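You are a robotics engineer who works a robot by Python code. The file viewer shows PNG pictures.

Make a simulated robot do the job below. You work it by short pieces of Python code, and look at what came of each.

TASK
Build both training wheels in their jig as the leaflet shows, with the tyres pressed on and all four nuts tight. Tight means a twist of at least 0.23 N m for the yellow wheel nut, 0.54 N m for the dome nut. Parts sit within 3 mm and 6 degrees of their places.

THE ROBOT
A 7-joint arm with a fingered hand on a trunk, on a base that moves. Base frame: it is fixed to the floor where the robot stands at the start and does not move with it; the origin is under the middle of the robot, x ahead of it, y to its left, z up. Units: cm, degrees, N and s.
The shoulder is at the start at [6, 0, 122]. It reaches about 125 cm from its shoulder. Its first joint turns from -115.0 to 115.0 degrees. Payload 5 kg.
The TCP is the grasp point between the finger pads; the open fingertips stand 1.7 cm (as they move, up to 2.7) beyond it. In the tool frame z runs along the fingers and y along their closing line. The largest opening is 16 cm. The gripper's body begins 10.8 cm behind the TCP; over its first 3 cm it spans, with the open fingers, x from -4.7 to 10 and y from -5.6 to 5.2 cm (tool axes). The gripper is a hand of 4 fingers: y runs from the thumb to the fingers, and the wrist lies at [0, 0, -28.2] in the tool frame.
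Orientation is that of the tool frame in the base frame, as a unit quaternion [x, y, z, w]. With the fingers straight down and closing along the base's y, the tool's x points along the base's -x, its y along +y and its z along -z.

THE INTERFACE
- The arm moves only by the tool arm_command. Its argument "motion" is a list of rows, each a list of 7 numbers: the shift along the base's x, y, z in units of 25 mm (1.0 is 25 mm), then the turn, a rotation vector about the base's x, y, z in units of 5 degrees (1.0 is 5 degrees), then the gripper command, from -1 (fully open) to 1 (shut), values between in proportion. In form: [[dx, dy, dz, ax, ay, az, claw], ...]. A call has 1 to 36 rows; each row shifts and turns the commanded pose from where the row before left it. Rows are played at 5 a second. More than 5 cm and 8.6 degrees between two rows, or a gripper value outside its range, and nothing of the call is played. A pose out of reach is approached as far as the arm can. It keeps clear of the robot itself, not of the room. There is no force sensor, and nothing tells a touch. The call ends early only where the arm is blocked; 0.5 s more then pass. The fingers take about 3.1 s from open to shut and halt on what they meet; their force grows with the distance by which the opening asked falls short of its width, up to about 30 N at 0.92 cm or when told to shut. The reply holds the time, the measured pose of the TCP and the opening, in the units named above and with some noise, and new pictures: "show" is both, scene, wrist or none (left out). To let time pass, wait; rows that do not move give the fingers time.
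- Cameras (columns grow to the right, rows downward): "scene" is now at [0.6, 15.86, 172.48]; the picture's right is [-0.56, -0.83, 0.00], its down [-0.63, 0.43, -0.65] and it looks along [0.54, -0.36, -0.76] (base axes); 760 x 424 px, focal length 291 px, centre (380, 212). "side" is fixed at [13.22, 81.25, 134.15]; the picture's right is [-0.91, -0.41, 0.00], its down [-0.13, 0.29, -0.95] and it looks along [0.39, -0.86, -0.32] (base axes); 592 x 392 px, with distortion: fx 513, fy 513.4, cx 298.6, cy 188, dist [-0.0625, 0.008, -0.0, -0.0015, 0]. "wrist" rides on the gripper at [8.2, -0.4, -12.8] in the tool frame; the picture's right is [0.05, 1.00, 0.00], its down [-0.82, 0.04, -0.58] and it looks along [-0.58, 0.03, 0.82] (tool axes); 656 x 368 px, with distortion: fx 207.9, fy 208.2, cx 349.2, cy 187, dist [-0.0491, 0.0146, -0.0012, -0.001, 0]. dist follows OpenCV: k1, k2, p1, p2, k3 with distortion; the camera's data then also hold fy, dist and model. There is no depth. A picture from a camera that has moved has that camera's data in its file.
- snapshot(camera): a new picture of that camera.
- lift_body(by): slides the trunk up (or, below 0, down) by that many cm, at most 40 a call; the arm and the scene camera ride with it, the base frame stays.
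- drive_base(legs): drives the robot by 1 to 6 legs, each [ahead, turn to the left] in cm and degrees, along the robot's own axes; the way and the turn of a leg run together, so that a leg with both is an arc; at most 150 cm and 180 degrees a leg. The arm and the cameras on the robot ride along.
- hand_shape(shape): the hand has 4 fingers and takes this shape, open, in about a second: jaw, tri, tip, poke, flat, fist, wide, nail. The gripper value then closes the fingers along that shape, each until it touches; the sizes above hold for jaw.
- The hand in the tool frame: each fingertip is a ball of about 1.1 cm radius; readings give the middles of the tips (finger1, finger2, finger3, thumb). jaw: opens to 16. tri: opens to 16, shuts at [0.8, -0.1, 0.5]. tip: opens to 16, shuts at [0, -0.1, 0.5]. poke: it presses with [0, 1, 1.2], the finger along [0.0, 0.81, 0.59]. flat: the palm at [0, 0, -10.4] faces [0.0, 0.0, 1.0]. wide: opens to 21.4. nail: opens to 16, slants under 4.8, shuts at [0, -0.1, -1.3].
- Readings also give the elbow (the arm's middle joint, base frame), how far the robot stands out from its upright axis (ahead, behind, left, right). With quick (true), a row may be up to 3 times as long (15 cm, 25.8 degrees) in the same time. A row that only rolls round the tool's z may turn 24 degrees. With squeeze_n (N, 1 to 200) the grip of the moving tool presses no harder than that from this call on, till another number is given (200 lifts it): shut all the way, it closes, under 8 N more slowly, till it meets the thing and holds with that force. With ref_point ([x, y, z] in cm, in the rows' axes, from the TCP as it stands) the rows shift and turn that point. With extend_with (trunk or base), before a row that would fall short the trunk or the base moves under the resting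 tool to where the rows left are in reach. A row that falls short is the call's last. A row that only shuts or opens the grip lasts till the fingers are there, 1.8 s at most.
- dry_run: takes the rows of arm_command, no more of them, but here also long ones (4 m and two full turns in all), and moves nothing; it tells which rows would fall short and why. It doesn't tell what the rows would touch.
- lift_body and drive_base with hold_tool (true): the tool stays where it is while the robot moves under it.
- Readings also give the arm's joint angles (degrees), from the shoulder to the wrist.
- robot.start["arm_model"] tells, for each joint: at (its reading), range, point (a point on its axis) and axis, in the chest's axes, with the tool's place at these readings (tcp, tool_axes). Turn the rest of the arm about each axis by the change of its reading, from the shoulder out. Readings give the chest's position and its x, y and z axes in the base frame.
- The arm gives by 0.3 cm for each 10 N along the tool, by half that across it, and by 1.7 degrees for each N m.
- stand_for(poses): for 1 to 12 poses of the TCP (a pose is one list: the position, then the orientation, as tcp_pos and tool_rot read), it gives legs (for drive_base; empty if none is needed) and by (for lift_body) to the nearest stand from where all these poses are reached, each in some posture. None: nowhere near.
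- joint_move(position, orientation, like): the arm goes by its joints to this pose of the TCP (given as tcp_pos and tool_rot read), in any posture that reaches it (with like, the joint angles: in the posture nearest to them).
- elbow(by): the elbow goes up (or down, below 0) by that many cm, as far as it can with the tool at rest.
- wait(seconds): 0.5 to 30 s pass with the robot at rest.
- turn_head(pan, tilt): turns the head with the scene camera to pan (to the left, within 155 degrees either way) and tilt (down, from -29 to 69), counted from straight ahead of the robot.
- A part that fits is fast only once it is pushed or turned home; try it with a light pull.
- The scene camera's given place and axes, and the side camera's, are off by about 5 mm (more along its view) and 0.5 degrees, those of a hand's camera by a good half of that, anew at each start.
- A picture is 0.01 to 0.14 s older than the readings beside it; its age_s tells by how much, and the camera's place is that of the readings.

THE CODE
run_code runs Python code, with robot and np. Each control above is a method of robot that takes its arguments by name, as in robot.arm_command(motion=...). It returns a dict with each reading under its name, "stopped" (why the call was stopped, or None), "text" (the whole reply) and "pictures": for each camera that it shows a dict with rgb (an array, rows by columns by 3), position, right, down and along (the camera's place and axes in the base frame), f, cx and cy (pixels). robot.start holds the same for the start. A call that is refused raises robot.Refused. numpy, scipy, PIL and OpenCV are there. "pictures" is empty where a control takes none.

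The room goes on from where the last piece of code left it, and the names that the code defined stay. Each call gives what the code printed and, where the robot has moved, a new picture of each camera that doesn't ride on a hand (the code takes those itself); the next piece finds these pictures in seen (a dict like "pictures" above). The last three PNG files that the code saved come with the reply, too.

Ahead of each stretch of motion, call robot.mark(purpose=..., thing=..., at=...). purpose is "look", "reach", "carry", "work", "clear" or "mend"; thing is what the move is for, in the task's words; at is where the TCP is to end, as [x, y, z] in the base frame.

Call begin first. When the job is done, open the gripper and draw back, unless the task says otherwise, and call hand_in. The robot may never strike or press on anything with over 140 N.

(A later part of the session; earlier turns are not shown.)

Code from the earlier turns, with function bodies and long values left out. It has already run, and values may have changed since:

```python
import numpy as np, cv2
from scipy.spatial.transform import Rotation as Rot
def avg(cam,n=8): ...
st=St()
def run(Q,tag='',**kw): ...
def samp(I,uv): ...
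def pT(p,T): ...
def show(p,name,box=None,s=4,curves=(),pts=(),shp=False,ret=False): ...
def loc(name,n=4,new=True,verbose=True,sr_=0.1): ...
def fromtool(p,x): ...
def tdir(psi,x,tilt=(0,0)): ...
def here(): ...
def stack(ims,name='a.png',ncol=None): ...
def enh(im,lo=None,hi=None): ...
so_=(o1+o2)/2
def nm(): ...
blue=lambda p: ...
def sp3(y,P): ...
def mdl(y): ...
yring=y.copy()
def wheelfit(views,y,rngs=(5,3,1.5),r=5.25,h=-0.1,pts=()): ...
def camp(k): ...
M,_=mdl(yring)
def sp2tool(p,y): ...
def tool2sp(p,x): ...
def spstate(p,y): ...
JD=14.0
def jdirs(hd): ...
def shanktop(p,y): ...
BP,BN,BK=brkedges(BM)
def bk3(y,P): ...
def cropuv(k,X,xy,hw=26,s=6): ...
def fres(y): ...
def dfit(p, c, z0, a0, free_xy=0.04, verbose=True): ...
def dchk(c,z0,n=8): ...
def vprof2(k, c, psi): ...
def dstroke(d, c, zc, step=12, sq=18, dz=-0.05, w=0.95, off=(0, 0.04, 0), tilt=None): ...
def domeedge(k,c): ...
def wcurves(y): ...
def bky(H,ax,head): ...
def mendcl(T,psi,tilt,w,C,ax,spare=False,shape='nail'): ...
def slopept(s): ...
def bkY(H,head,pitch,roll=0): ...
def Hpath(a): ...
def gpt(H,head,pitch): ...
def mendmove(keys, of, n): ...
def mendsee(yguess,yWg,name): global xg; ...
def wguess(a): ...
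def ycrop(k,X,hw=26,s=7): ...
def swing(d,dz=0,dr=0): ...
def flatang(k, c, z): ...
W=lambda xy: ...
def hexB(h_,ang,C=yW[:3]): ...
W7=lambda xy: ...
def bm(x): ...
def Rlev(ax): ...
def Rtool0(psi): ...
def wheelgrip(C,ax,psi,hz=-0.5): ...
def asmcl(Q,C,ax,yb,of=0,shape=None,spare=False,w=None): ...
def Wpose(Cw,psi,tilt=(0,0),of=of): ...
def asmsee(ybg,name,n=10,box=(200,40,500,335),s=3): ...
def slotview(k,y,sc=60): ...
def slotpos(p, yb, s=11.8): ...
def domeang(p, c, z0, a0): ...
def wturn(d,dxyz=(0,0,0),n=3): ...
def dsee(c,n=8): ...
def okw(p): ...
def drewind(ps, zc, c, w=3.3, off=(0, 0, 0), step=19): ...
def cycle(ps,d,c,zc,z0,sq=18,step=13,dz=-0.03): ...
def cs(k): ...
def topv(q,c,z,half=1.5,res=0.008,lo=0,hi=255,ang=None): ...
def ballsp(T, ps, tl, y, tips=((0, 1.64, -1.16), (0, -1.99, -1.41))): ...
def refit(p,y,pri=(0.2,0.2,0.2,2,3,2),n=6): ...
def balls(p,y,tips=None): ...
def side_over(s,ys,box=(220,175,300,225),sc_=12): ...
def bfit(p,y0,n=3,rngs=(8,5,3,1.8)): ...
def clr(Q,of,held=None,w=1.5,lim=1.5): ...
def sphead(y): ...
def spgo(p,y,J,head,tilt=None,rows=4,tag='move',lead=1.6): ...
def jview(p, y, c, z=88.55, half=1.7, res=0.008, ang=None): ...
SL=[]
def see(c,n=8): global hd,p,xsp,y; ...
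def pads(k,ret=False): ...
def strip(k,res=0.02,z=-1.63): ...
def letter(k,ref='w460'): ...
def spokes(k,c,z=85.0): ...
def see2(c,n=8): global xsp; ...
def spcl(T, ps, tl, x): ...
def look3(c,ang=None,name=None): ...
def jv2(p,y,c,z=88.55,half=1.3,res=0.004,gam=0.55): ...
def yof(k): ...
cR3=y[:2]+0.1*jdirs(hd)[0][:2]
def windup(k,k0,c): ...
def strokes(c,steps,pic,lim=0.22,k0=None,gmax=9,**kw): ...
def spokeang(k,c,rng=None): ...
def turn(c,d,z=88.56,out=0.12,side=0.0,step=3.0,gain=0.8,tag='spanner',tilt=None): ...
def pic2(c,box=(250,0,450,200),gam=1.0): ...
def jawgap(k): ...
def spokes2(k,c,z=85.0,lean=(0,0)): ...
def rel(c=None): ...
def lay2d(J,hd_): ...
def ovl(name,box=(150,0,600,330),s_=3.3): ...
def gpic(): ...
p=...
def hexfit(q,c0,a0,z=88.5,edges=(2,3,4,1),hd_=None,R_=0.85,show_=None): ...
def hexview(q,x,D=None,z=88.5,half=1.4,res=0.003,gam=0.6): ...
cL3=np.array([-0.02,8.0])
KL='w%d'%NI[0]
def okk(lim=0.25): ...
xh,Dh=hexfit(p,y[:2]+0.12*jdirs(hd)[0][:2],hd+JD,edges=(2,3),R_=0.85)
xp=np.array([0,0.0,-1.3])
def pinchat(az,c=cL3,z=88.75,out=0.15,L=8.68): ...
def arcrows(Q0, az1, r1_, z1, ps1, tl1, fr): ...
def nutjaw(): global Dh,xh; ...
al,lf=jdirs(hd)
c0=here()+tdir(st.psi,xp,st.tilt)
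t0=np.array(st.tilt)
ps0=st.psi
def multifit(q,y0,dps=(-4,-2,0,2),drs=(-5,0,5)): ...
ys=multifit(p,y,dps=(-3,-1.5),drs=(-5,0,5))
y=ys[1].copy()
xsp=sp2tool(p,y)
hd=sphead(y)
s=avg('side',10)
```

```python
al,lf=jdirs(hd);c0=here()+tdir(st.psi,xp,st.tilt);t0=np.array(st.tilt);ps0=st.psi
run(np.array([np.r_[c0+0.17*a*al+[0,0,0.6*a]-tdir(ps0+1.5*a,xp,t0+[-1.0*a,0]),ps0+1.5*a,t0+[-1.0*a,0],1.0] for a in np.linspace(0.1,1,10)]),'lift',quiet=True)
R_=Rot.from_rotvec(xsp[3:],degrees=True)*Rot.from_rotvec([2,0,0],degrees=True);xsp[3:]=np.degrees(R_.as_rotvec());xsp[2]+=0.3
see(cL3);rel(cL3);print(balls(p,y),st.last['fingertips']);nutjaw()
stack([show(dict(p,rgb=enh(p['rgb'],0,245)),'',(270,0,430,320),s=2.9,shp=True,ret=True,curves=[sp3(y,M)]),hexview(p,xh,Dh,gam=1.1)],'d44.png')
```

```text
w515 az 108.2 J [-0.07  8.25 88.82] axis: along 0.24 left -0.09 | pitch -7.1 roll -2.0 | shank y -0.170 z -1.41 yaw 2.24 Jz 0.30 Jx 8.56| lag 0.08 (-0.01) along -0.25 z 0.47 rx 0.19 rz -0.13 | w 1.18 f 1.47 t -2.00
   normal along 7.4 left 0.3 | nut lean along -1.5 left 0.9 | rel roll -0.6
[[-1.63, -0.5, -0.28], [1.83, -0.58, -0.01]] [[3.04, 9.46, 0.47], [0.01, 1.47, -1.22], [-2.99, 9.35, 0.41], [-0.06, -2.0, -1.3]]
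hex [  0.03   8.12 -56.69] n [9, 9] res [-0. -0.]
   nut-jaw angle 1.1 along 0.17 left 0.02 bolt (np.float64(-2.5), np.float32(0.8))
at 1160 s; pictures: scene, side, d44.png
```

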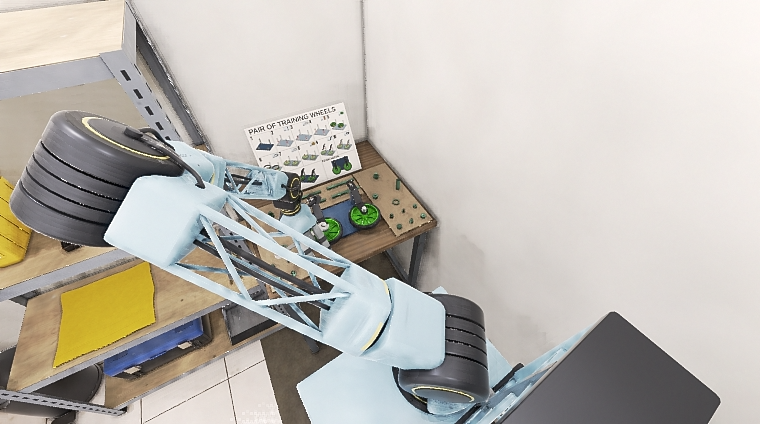

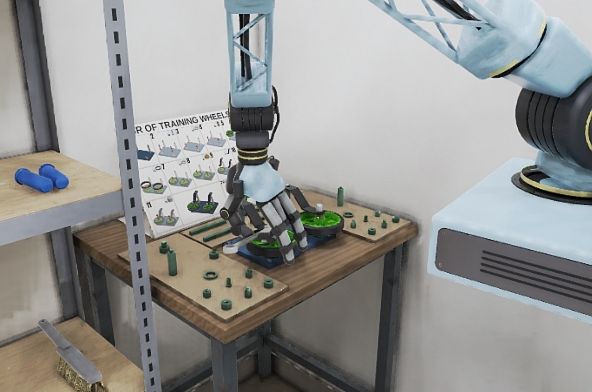

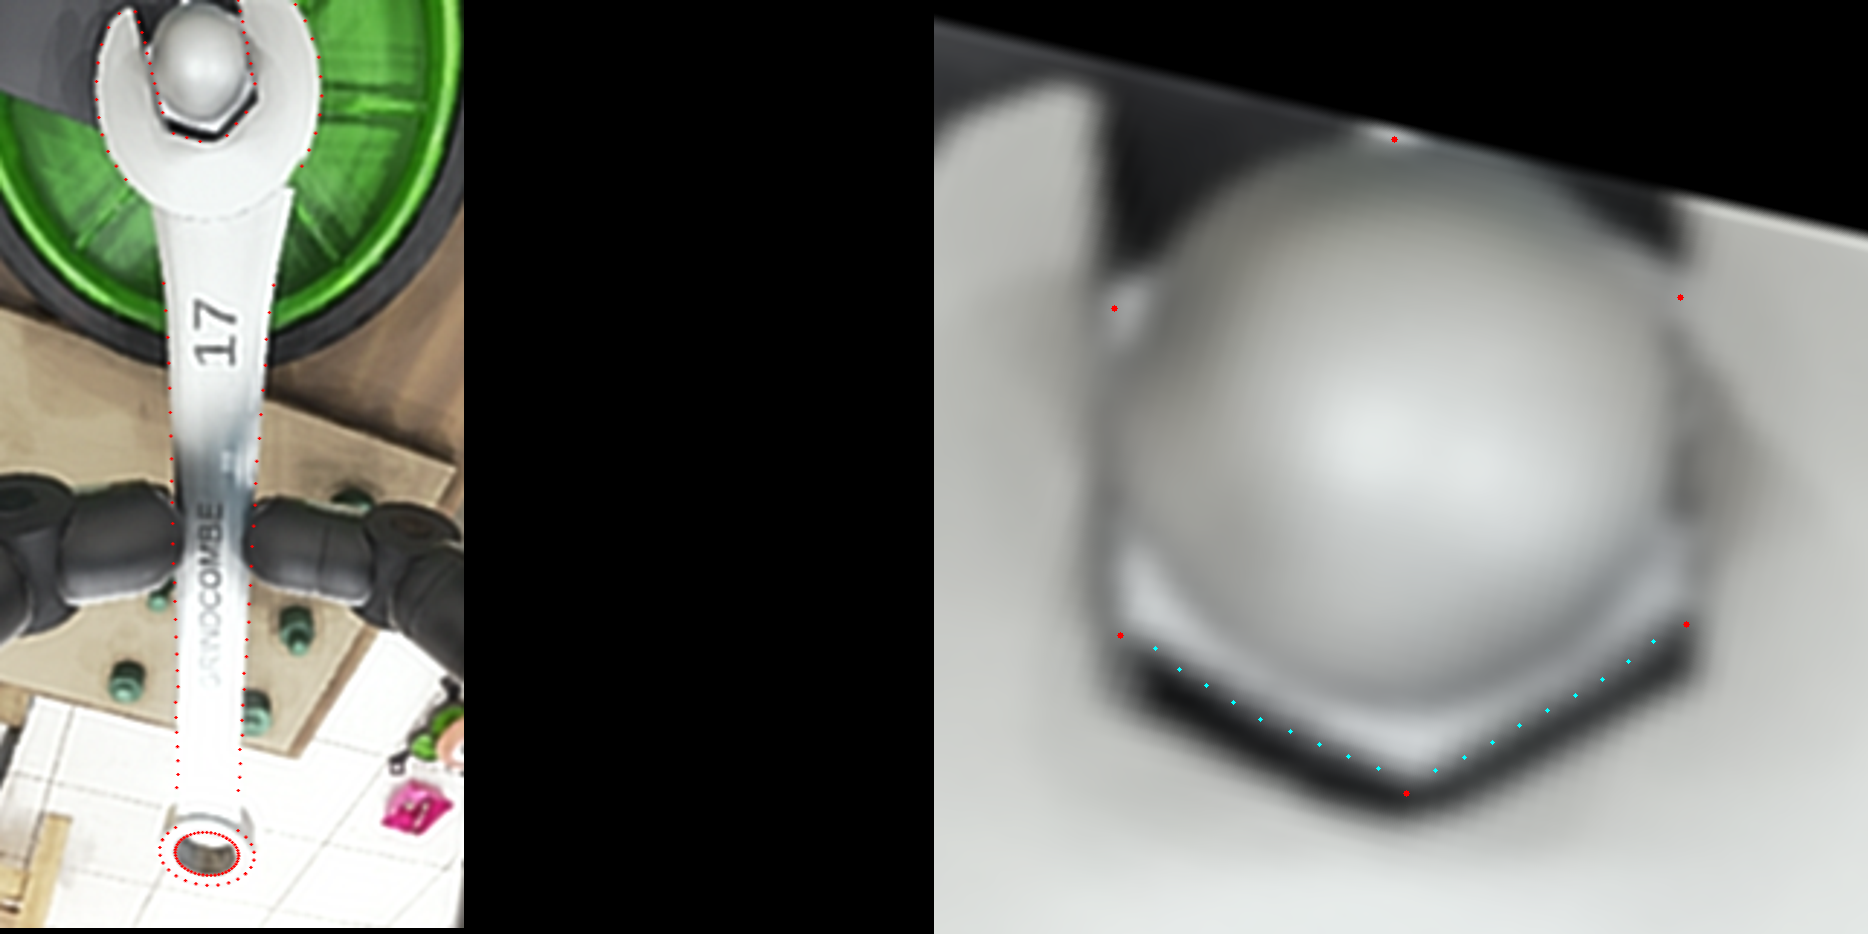

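```python
hd_keep=hd
for k in ['w472','w479','w480','w484','w485','w486','w487','w489','w490','w492','w493']:
    r=[a for a in SL if a['k']==k][0];h_=r['az']-180;al_,lf_=jdirs(h_);q=camp(k)
    c_=r['J'][:2]+0.12*al_[:2] if k not in('w472','w493') else np.array([0.02,-8.0])
    try:
        x_,D_=hexfit(q,c_,h_+JD+1,edges=(2,3),R_=0.85)
        print(k,'az %.1f'%r['az'],'nut %.1f nut-jaw %.1f'%(x_[2],x_[2]-h_-JD),'wheel',windup(k,'w472',cR3))
    except Exception as e: print(k,e)
for k in['w%d'%i for i in range(503,516)]:
    r=[a for a in SL if a['k']==k][0];h_=r['az']-180;al_,lf_=jdirs(h_);q=camp(k)
    x_,D_=hexfit(q,r['J'][:2]+0.14*al_[:2],h_+JD+1,edges=(2,3),R_=0.85);print(k,'az %.1f'%r['az'],'nut %.1f nut-jaw %.1f'%(x_[2],x_[2]-h_-JD),'wheel',windup(k,KL,cL3))
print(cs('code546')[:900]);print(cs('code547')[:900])
```

```text
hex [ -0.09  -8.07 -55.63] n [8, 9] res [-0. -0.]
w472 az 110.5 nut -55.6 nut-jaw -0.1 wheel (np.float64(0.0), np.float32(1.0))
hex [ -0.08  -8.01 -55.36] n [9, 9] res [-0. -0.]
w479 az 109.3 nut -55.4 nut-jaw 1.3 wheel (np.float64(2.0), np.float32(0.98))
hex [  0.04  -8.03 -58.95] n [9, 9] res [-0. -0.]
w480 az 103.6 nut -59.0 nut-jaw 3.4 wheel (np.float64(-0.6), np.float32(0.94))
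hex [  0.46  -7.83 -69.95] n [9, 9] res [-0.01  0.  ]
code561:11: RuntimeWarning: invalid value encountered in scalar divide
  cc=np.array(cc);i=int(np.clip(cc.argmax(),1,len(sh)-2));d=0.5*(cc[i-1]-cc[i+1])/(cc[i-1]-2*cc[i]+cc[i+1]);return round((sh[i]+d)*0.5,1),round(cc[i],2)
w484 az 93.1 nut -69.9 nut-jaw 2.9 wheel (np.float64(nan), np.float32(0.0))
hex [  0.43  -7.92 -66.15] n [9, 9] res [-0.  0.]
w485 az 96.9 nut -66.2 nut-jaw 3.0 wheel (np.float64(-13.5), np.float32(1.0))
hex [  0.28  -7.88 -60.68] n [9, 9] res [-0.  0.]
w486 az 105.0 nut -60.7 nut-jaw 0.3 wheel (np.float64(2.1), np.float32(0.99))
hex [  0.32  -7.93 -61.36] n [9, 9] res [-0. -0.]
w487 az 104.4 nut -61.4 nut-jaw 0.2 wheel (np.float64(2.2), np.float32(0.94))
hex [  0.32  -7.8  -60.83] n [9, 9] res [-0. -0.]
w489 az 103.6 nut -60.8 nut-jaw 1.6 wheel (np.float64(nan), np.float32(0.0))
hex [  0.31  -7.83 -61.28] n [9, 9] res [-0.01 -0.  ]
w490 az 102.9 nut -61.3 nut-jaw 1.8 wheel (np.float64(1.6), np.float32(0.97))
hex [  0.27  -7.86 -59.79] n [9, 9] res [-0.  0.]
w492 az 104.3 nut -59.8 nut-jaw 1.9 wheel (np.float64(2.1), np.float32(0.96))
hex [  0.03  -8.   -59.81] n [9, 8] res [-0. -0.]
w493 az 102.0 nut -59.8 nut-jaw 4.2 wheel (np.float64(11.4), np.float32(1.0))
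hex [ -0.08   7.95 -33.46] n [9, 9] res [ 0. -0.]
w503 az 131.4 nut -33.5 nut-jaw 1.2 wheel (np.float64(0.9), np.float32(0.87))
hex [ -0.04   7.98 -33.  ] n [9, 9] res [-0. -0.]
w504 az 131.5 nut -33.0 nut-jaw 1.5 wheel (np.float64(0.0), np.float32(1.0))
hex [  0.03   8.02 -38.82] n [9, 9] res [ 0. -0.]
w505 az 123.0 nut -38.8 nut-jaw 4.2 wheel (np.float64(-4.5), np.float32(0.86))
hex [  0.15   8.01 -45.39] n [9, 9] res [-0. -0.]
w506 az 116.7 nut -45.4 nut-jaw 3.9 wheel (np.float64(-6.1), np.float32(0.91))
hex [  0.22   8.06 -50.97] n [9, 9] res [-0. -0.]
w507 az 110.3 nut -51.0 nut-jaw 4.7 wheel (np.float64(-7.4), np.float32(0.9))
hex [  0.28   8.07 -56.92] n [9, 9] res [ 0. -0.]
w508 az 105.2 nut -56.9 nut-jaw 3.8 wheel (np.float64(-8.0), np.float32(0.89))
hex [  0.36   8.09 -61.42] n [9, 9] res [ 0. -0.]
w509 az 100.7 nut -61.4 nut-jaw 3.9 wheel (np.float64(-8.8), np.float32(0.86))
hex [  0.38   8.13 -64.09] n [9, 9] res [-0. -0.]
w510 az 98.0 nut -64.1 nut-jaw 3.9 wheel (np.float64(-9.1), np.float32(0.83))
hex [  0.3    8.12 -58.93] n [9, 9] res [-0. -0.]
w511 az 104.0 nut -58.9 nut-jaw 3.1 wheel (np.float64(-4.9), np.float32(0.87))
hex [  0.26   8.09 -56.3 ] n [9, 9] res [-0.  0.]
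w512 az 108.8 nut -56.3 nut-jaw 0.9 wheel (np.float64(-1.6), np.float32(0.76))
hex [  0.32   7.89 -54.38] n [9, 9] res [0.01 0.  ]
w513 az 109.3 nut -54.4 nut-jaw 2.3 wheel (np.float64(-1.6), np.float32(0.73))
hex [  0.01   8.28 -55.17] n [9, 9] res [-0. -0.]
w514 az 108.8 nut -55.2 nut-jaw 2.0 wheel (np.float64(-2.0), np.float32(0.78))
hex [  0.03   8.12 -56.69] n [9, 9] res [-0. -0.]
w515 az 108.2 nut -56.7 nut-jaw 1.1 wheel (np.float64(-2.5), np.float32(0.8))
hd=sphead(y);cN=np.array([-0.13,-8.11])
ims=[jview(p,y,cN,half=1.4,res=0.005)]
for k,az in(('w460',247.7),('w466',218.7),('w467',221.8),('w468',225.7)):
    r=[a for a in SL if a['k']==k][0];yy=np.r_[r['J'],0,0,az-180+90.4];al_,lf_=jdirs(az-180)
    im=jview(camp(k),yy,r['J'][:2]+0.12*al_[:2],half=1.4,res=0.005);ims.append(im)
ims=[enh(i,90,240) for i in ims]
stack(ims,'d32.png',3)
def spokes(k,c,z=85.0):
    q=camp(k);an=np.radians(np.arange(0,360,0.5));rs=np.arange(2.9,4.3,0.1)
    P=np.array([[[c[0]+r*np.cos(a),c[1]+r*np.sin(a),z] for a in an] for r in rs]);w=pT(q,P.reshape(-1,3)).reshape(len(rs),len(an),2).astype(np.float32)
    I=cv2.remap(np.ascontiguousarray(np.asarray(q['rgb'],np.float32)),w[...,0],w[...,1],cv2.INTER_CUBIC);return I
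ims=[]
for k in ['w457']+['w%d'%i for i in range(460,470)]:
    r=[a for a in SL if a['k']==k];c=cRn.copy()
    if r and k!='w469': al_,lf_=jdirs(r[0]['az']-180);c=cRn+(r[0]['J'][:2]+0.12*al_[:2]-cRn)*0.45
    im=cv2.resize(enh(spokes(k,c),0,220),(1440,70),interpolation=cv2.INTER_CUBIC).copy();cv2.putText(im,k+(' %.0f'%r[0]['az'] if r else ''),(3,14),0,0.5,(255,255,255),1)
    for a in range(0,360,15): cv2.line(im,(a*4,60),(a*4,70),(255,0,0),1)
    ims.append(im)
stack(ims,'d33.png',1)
at 1160 s; pictures: none, as the robot has not moved
```

```python
al,lf=jdirs(hd);c0=here()+tdir(st.psi,xp,st.tilt);t0=np.array(st.tilt);ps0=st.psi;dd=tdir(ps0,(0.05,-0.07,0))
run(np.array([np.r_[c0+dd*a+[0,0,0.15*a]-tdir(ps0+2.2*a,xp,t0+[-1.2*a,0]),ps0+2.2*a,t0+[-1.2*a,0],1.0] for a in np.linspace(0.1,1,10)]),'lift',quiet=True)
xs0=xsp.copy();see(cL3);rel(cL3);print(balls(p,y),st.last['fingertips']);nutjaw()
stack([show(dict(p,rgb=enh(p['rgb'],0,245)),'',(270,0,430,320),s=2.9,shp=True,ret=True,curves=[sp3(y,M)]),hexview(p,xh,Dh,gam=1.1)],'d44.png')
```

```text
w516 az 109.1 J [ 0.18  8.14 88.82] axis: along 0.01 left -0.24 | pitch -7.2 roll -5.0 | shank y -0.172 z -1.40 yaw 0.94 Jz 0.34 Jx 8.58| lag 0.08 (0.03) along -0.12 z 0.36 rx 0.16 rz -0.34 | w 1.18 f 1.47 t -2.00
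   normal along 8.2 left 3.2 | nut lean along 1.0 left 2.5 | rel roll 0.7
[[-1.62, -0.51, -0.33], [1.83, -0.53, 0.06]] [[3.04, 9.46, 0.47], [0.01, 1.47, -1.22], [-2.99, 9.35, 0.41], [-0.06, -2.0, -1.3]]
hex [  0.27   8.02 -56.49] n [9, 9] res [-0.  0.]
   nut-jaw angle 0.4 along 0.14 left 0.02 bolt (np.float64(-1.0), np.float32(0.75))
at 1162 s; pictures: scene, side, d44.png
```

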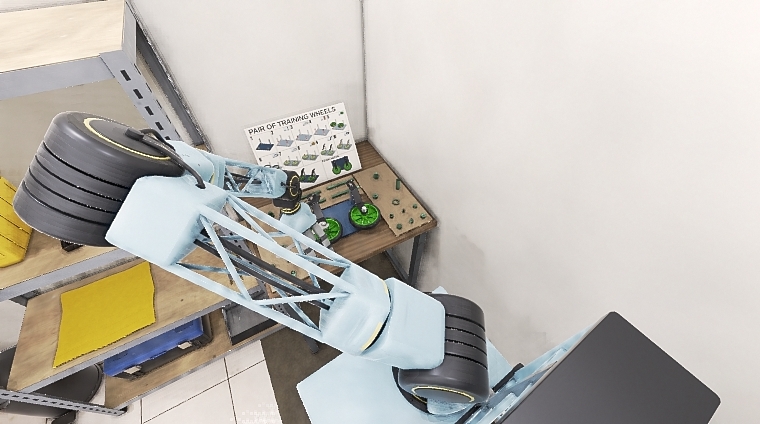

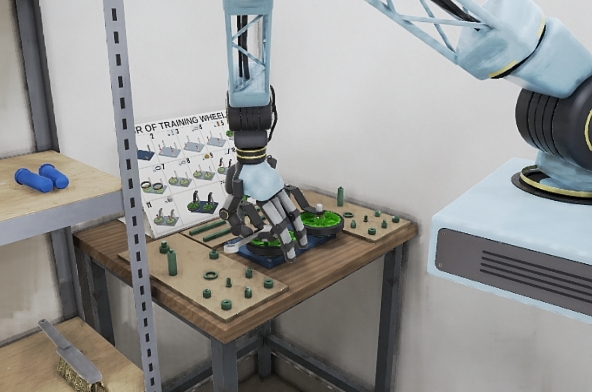

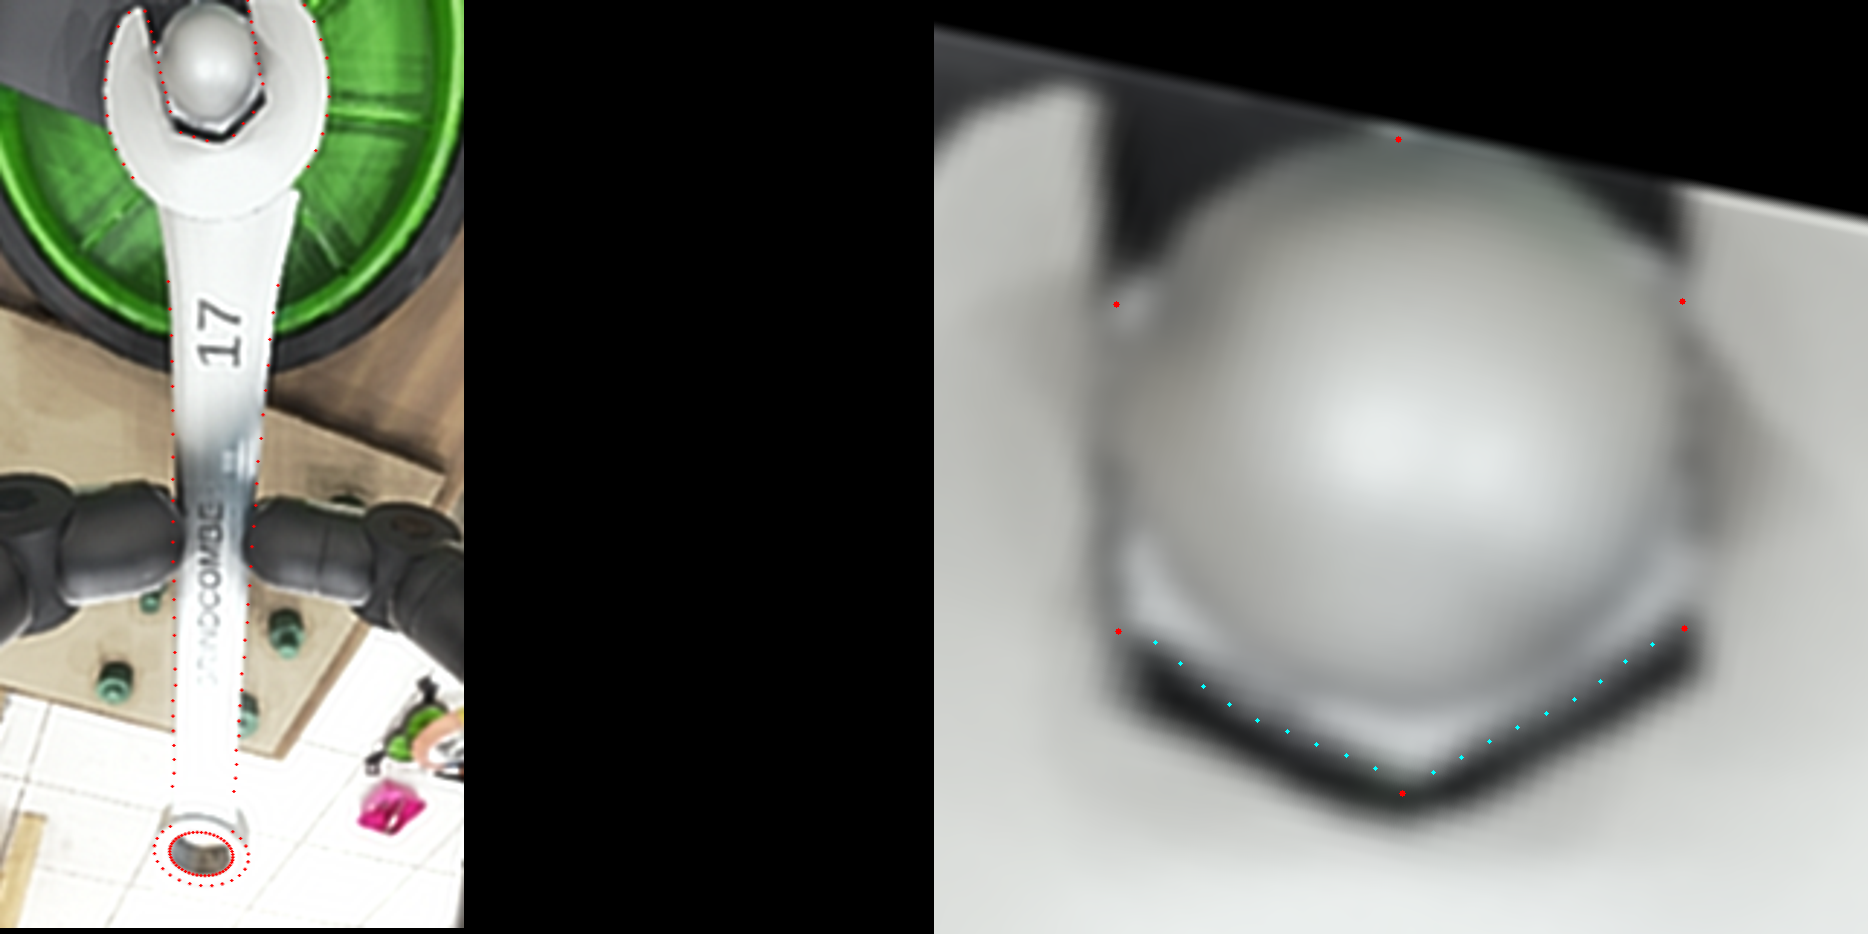

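```python
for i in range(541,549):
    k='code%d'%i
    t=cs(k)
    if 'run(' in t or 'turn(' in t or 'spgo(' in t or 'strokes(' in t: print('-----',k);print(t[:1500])
for k,x0 in(('w460',[8.7,-0.5,-1.3]),('w468',[8.7,-0.5,-1.2]),('w469',[8.6,-0.6,0.6]),('w470',[8.68,-0.68,-0.9]),('w471',[8.7,-0.54,-0.98])):
    q=camp(k);r=[a for a in SL if a['k']==k]
    for dp_ in(0,-8,-16):
        x=np.r_[x0,xsp[3:]];yy=tool2sp(q,x);h_=sphead(yy);Jp=r[0]['J'] if r else yy[:3]
        yy=np.r_[Jp,np.degrees((Rot.from_rotvec([0,0,(r[0]['az']-180 if r else h_)+90.4],degrees=True)*Rot.from_rotvec([-dp_,0,0],degrees=True)).as_rotvec())]
        yy=refit(q,yy,pri=(0.3,0.3,0.3,3,3,3),n=10);print(k,dp_,'TCP',fromtool(q,np.zeros(3)).round(2),end='');spstate(q,yy)
```

```text
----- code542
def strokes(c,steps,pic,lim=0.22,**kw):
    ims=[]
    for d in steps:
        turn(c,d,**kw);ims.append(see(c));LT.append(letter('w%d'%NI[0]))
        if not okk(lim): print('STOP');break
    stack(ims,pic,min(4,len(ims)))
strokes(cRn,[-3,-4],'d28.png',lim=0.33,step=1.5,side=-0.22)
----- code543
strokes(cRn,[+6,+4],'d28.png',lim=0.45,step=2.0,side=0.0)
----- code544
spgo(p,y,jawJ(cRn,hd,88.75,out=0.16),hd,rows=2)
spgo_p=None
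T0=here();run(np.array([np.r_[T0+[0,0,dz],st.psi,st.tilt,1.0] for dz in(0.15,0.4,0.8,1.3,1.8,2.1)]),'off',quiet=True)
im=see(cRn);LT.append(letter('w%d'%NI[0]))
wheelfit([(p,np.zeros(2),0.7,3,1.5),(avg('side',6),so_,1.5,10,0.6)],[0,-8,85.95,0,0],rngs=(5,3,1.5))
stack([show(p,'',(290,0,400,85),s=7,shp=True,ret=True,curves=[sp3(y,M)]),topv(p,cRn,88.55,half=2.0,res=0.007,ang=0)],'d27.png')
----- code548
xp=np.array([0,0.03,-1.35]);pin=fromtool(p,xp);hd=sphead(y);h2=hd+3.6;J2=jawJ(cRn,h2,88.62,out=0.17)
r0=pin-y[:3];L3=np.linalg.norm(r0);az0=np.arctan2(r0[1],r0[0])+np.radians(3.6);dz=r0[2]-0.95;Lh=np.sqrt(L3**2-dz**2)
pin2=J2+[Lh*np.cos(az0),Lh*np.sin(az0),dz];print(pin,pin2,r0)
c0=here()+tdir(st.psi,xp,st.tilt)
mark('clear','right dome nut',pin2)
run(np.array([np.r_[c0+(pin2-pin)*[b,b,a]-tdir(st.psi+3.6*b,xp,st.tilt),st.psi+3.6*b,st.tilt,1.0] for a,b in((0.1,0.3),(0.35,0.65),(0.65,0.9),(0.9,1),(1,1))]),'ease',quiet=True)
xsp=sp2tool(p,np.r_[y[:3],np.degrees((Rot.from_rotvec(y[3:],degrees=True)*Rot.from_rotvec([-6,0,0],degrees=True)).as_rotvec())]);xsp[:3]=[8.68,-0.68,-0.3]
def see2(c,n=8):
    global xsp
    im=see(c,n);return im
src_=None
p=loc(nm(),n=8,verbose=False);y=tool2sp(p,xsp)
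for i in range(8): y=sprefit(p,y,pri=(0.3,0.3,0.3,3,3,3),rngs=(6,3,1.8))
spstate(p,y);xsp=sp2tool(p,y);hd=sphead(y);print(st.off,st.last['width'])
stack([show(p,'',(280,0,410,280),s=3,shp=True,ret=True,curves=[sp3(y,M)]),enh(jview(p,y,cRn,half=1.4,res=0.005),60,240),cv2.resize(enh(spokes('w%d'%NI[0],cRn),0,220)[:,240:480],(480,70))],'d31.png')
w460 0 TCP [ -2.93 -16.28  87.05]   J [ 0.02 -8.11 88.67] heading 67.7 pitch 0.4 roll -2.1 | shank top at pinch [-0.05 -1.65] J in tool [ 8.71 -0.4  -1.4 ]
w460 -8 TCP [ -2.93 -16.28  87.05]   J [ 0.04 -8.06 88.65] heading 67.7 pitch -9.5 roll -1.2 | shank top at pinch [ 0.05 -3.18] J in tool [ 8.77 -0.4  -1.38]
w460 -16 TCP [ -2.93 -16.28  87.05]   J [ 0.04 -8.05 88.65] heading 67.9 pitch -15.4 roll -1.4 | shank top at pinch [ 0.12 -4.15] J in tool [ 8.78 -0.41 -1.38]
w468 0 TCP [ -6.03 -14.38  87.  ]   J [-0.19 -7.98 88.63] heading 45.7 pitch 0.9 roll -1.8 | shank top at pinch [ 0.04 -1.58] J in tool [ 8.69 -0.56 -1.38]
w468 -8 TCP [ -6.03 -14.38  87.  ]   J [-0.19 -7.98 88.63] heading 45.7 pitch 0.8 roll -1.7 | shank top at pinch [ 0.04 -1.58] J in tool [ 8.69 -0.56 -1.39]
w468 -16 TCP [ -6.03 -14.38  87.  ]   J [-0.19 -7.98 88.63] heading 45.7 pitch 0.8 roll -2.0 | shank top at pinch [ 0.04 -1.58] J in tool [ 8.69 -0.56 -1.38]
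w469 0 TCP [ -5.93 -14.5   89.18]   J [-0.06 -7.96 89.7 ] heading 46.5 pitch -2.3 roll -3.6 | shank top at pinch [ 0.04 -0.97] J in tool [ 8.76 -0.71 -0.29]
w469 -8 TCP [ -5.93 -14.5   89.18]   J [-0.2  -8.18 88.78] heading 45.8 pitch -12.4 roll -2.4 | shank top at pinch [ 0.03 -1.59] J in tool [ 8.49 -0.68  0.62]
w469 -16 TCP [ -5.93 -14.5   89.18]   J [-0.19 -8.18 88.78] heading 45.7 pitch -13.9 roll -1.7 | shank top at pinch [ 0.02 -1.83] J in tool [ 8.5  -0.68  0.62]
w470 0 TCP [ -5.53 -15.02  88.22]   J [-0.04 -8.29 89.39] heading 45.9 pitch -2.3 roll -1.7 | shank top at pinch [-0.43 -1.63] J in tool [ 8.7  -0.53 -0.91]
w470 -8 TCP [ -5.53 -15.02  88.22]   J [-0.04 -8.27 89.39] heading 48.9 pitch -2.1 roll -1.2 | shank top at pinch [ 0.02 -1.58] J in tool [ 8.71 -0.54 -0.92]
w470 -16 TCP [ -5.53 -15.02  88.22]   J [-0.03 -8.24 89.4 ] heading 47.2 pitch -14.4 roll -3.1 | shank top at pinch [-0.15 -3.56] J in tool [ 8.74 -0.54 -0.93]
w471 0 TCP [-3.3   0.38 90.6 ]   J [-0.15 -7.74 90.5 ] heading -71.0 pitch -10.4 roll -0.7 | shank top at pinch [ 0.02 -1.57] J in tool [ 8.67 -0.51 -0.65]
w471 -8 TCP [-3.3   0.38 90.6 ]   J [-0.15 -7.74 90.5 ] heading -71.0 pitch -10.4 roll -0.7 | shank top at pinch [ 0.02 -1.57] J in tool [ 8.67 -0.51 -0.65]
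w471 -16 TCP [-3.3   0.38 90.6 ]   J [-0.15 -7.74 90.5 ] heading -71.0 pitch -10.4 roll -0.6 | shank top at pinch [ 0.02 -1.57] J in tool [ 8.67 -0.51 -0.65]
at 1162 s; pictures: none, as the robot has not moved
```

```python
def wiggle(daz,n=14,ya=1.1,y0=1.2,ra=1.0,r0=0.7,dz=0.2,dal=0.0):
    al,lf=jdirs(hd);c0=here()+tdir(st.psi,xp,st.tilt);t0=np.array(st.tilt);ps0=st.psi;cn=np.r_[xh[:2],0]-st.off*[1,1,0];Q=[]
    for i in range(1,n+1):
        a=i/n;e=min(1,i/2,(n-i)/2+0.0) if i<n else 0;b=min(1,i/3);ps=ps0+daz*a-y0*b-ya*e*np.sin(2*np.pi*i/4.4);tl=t0+[r0*b+ra*e*np.sin(2*np.pi*i/6.5),0]
        P=cn+Rot.from_rotvec([0,0,daz*a],degrees=True).apply(c0-cn)+[0,0,dz*a]+dal*a*al
        Q.append(np.r_[P-tdir(ps,xp,tl),ps,tl,1.0])
    return run(np.array(Q),'rock',quiet=True)
def see3(c):
    global p,y,xsp,hd
    p=loc(nm(),n=8,verbose=False);best=None;I=blue(p)
    for dp_ in(0,3,6,9,12):
        yy=tool2sp(p,xsp);pin=fromtool(p,np.array([0,-0.15,-1.2]));Rr=Rot.from_rotvec(-dp_*Rot.from_rotvec(yy[3:],degrees=True).apply([1,0,0]),degrees=True)
        yy=np.r_[pin+Rr.apply(yy[:3]-pin),np.degrees((Rr*Rot.from_rotvec(yy[3:],degrees=True)).as_rotvec())];yy=refit(p,yy,pri=(0.3,0.3,0.3,3,3,3),n=6)
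        Mm,N0=mdl(yring);P=sp3(yy,Mm);N=Rot.from_rotvec(yy[3:],degrees=True).apply(N0);uv=pT(p,P);dn=pT(p,P+0.05*N)-uv;nv=dn/np.linalg.norm(dn,axis=1)[:,None];ok=(uv[:,1]>2)
        sc_=np.mean(np.clip(samp(I,uv-1.0*nv)-samp(I,uv+1.0*nv),-10,60)[ok]);print('    ',dp_,'%.1f'%sc_,yy[:3].round(2),shanktop(p,yy).round(2))
        if best is None or sc_>best[0]: best=(sc_,yy)
    xsp=sp2tool(p,best[1]);return see(c)
wiggle(-2.8)
see3(cL3);rel(cL3);print(balls(p,y),st.last['fingertips'])
try: nutjaw()
except Exception as e: print(e)
stack([show(dict(p,rgb=enh(p['rgb'],0,245)),'',(270,0,430,320),s=2.9,shp=True,ret=True,curves=[sp3(y,M)]),hexview(p,xh,Dh,gam=1.1)],'d44.png')
```

```text
0 34.4 [ 0.26  8.11 88.83] [-0.19 -1.11]
     3 34.5 [ 0.26  8.11 88.84] [-0.19 -1.11]
     6 34.5 [ 0.26  8.11 88.83] [-0.19 -1.11]
     9 22.3 [ 0.28  8.14 88.96] [-0.16 -0.58]
     12 16.7 [ 0.34  7.81 90.14] [-0.13 -0.39]
w518 az 107.2 J [ 0.26  8.11 88.83] axis: along -0.05 left -0.30 | pitch -6.8 roll -5.3 | shank y -0.192 z -1.11 yaw 3.05 Jz 0.57 Jx 8.54| lag 0.17 (0.08) along -0.05 z 0.40 rx 0.13 rz 0.09 | w 1.05 f 1.47 t -1.89
   normal along 7.9 left 3.5 | nut lean along 1.6 left 3.1 | rel roll 0.4
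[[-1.66, -0.45, -0.08], [1.64, -0.61, 0.61]] [[3.04, 9.46, 0.47], [0.01, 1.47, -1.22], [-2.99, 9.35, 0.41], [0.04, -1.89, -1.54]]
hex [  0.37   8.01 -56.11] n [9, 9] res [-0.01 -0.  ]
   nut-jaw angle 2.6 along 0.14 left 0.04 bolt (np.float64(-2.5), np.float32(0.78))
at 1165 s; pictures: scene, side, d44.png
```

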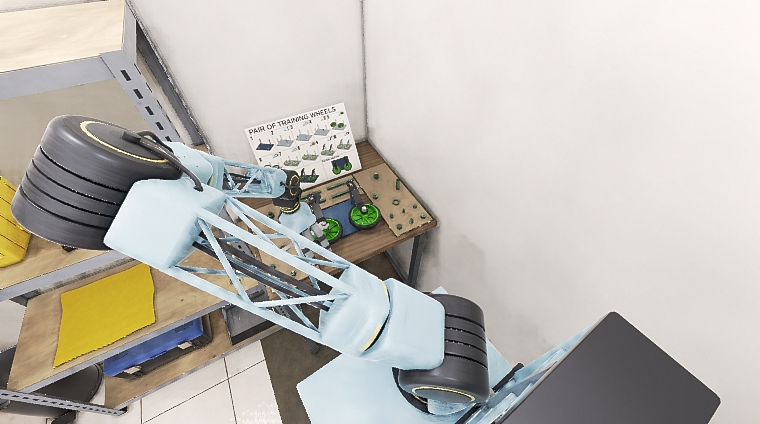

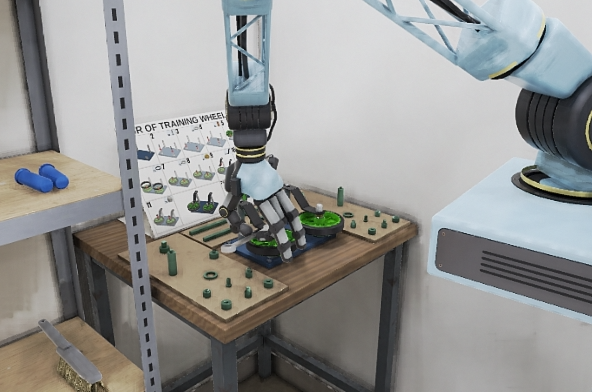

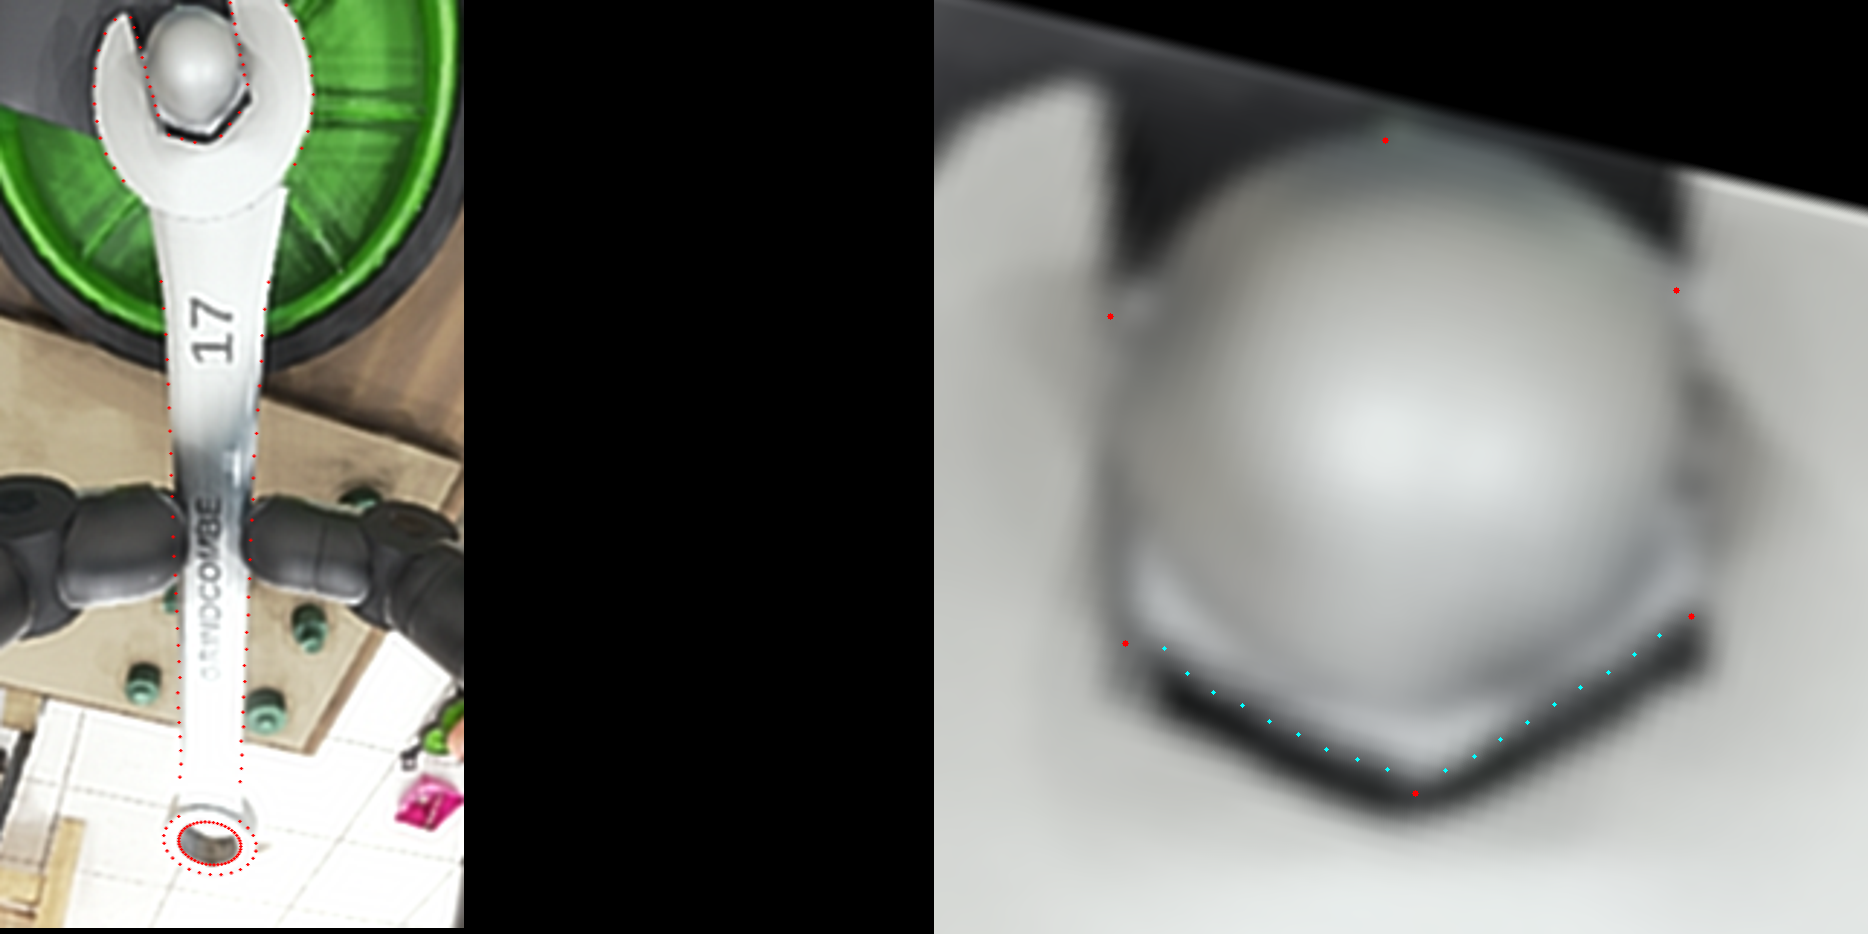

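```python
print(st.tilt,st.psi)
xq=np.array([0,-0.7,-0.8]);c0=here()+tdir(st.psi,xq,st.tilt);t0=np.array(st.tilt);ps0=st.psi;al,lf=jdirs(hd);dT=np.array([-6.0,-3.2])
run(np.array([np.r_[c0-0.06*a*al-tdir(ps0,xq,t0+dT*[a,min(1,1.3*a)]),ps0,t0+dT*[a,min(1,1.3*a)],1.0] for a in(0.08,0.25,0.45,0.65,0.82,0.95,1)]),'roll',quiet=True)
print(st.last['width'],st.last['fingertips'])
see3(cL3);rel(cL3);print(balls(p,y),st.last['fingertips'])
try: nutjaw()
except Exception as e: print(e)
stack([show(dict(p,rgb=enh(p['rgb'],0,245)),'',(270,0,430,320),s=2.9,shp=True,ret=True,curves=[sp3(y,M)]),hexview(p,xh,Dh,gam=1.1)],'d44.png')
```

```text
[0.5 3.6] -255.8
0.83 [[3.01, 10.88, -0.37], [0.02, 1.47, -1.1], [-3.0, 10.87, -0.33], [-0.05, -1.81, -1.33]]
     0 36.9 [ 0.19  8.15 88.89] [-0.16 -0.77]
     3 37.0 [ 0.19  8.15 88.88] [-0.16 -0.77]
     6 36.9 [ 0.19  8.15 88.88] [-0.16 -0.77]
     9 36.9 [ 0.19  8.15 88.88] [-0.16 -0.77]
     12 20.9 [ 0.19  8.17 88.9 ] [-0.14 -0.19]
w520 az 106.8 J [ 0.19  8.15 88.88] axis: along 0.02 left -0.26 | pitch -4.0 roll -4.4 | shank y -0.155 z -0.77 yaw 2.60 Jz -0.02 Jx 8.61| lag 0.11 (-0.10) along -0.07 z 0.30 rx 0.16 rz -0.05 | w 0.83 f 1.47 t -1.81
   normal along 5.0 left 3.3 | nut lean along 0.8 left 2.7 | rel roll 0.6
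[[-1.62, -0.5, 0.35], [1.66, -0.61, 0.54]] [[3.01, 10.88, -0.37], [0.02, 1.47, -1.1], [-3.0, 10.87, -0.33], [-0.05, -1.81, -1.33]]
hex [  0.26   8.05 -56.98] n [9, 9] res [-0. -0.]
   nut-jaw angle 2.2 along 0.12 left 0.00 bolt (np.float64(-1.8), np.float32(0.78))
at 1167 s; pictures: scene, side, d44.png
```

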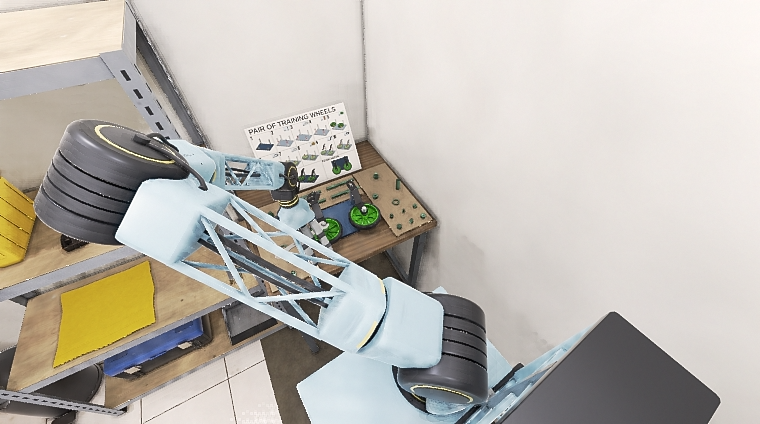

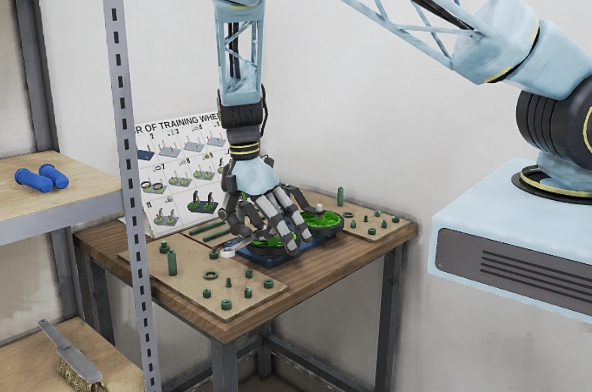

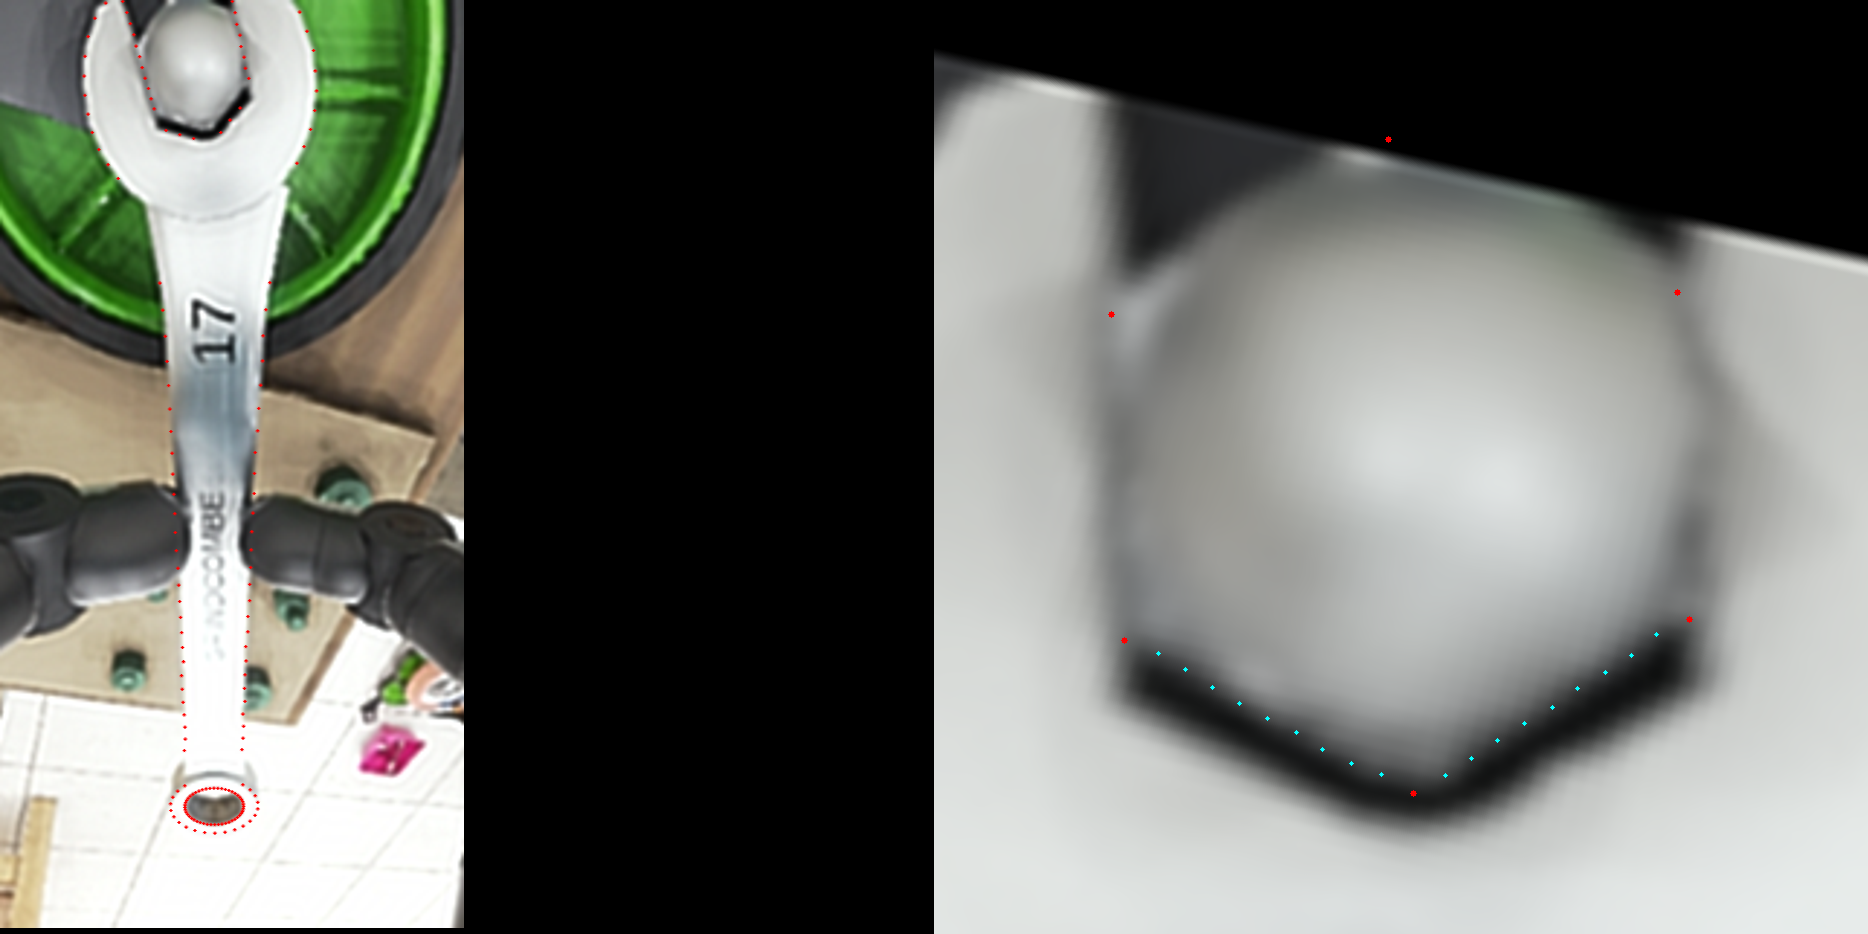

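```python
xq=np.array([0,-0.15,-0.5]);c0=here()+tdir(st.psi,xq,st.tilt);t0=np.array(st.tilt);ps0=st.psi;al,lf=jdirs(hd);dT=np.array([3.5,0.6])
run(np.array([np.r_[c0-0.14*a*lf-0.04*a*al-tdir(ps0,xq,t0+dT*a),ps0,t0+dT*a,1.0] for a in(0.08,0.25,0.45,0.65,0.82,0.95,1)]),'roll',quiet=True)
print(st.last['width'],st.last['fingertips'])
see3(cL3);rel(cL3);print(balls(p,y),st.last['fingertips'])
try: nutjaw()
except Exception as e: print(e)
stack([show(dict(p,rgb=enh(p['rgb'],0,245)),'',(270,0,430,320),s=2.9,shp=True,ret=True,curves=[sp3(y,M)]),hexview(p,xh,Dh,gam=1.1)],'d44.png')
```

```text
0.8 [[2.96, 11.12, -0.35], [0.02, 1.47, -1.1], [-3.01, 11.06, -0.37], [-0.05, -1.81, -1.33]]
     0 36.4 [-0.13  8.11 88.85] [-0.16 -0.73]
     3 36.4 [-0.13  8.11 88.85] [-0.16 -0.73]
     6 21.1 [-0.13  8.12 88.84] [-0.14 -0.13]
     9 21.1 [-0.13  8.12 88.84] [-0.14 -0.14]
     12 21.2 [-0.14  8.12 88.87] [-0.14 -0.15]
w522 az 106.8 J [-0.13  8.11 88.85] axis: along 0.15 left 0.04 | pitch -4.3 roll 1.4 | shank y -0.159 z -0.72 yaw 2.59 Jz 0.16 Jx 8.61| lag 0.29 (0.12) along -0.12 z 0.33 rx -0.14 rz -0.02 | w 0.80 f 1.47 t -1.81
   normal along 3.9 left -2.3 | nut lean along -0.6 left -0.4 | rel roll -1.9
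[[-1.6, -0.49, 0.47], [1.69, -0.58, 0.5]] [[2.96, 11.12, -0.35], [0.02, 1.47, -1.1], [-3.01, 11.06, -0.37], [-0.05, -1.81, -1.33]]
hex [ -0.05   8.02 -56.91] n [9, 9] res [-0. -0.]
   nut-jaw angle 2.3 along 0.12 left 0.03 bolt (np.float64(-2.8), np.float32(0.72))
at 1169 s; pictures: scene, side, d44.png
```

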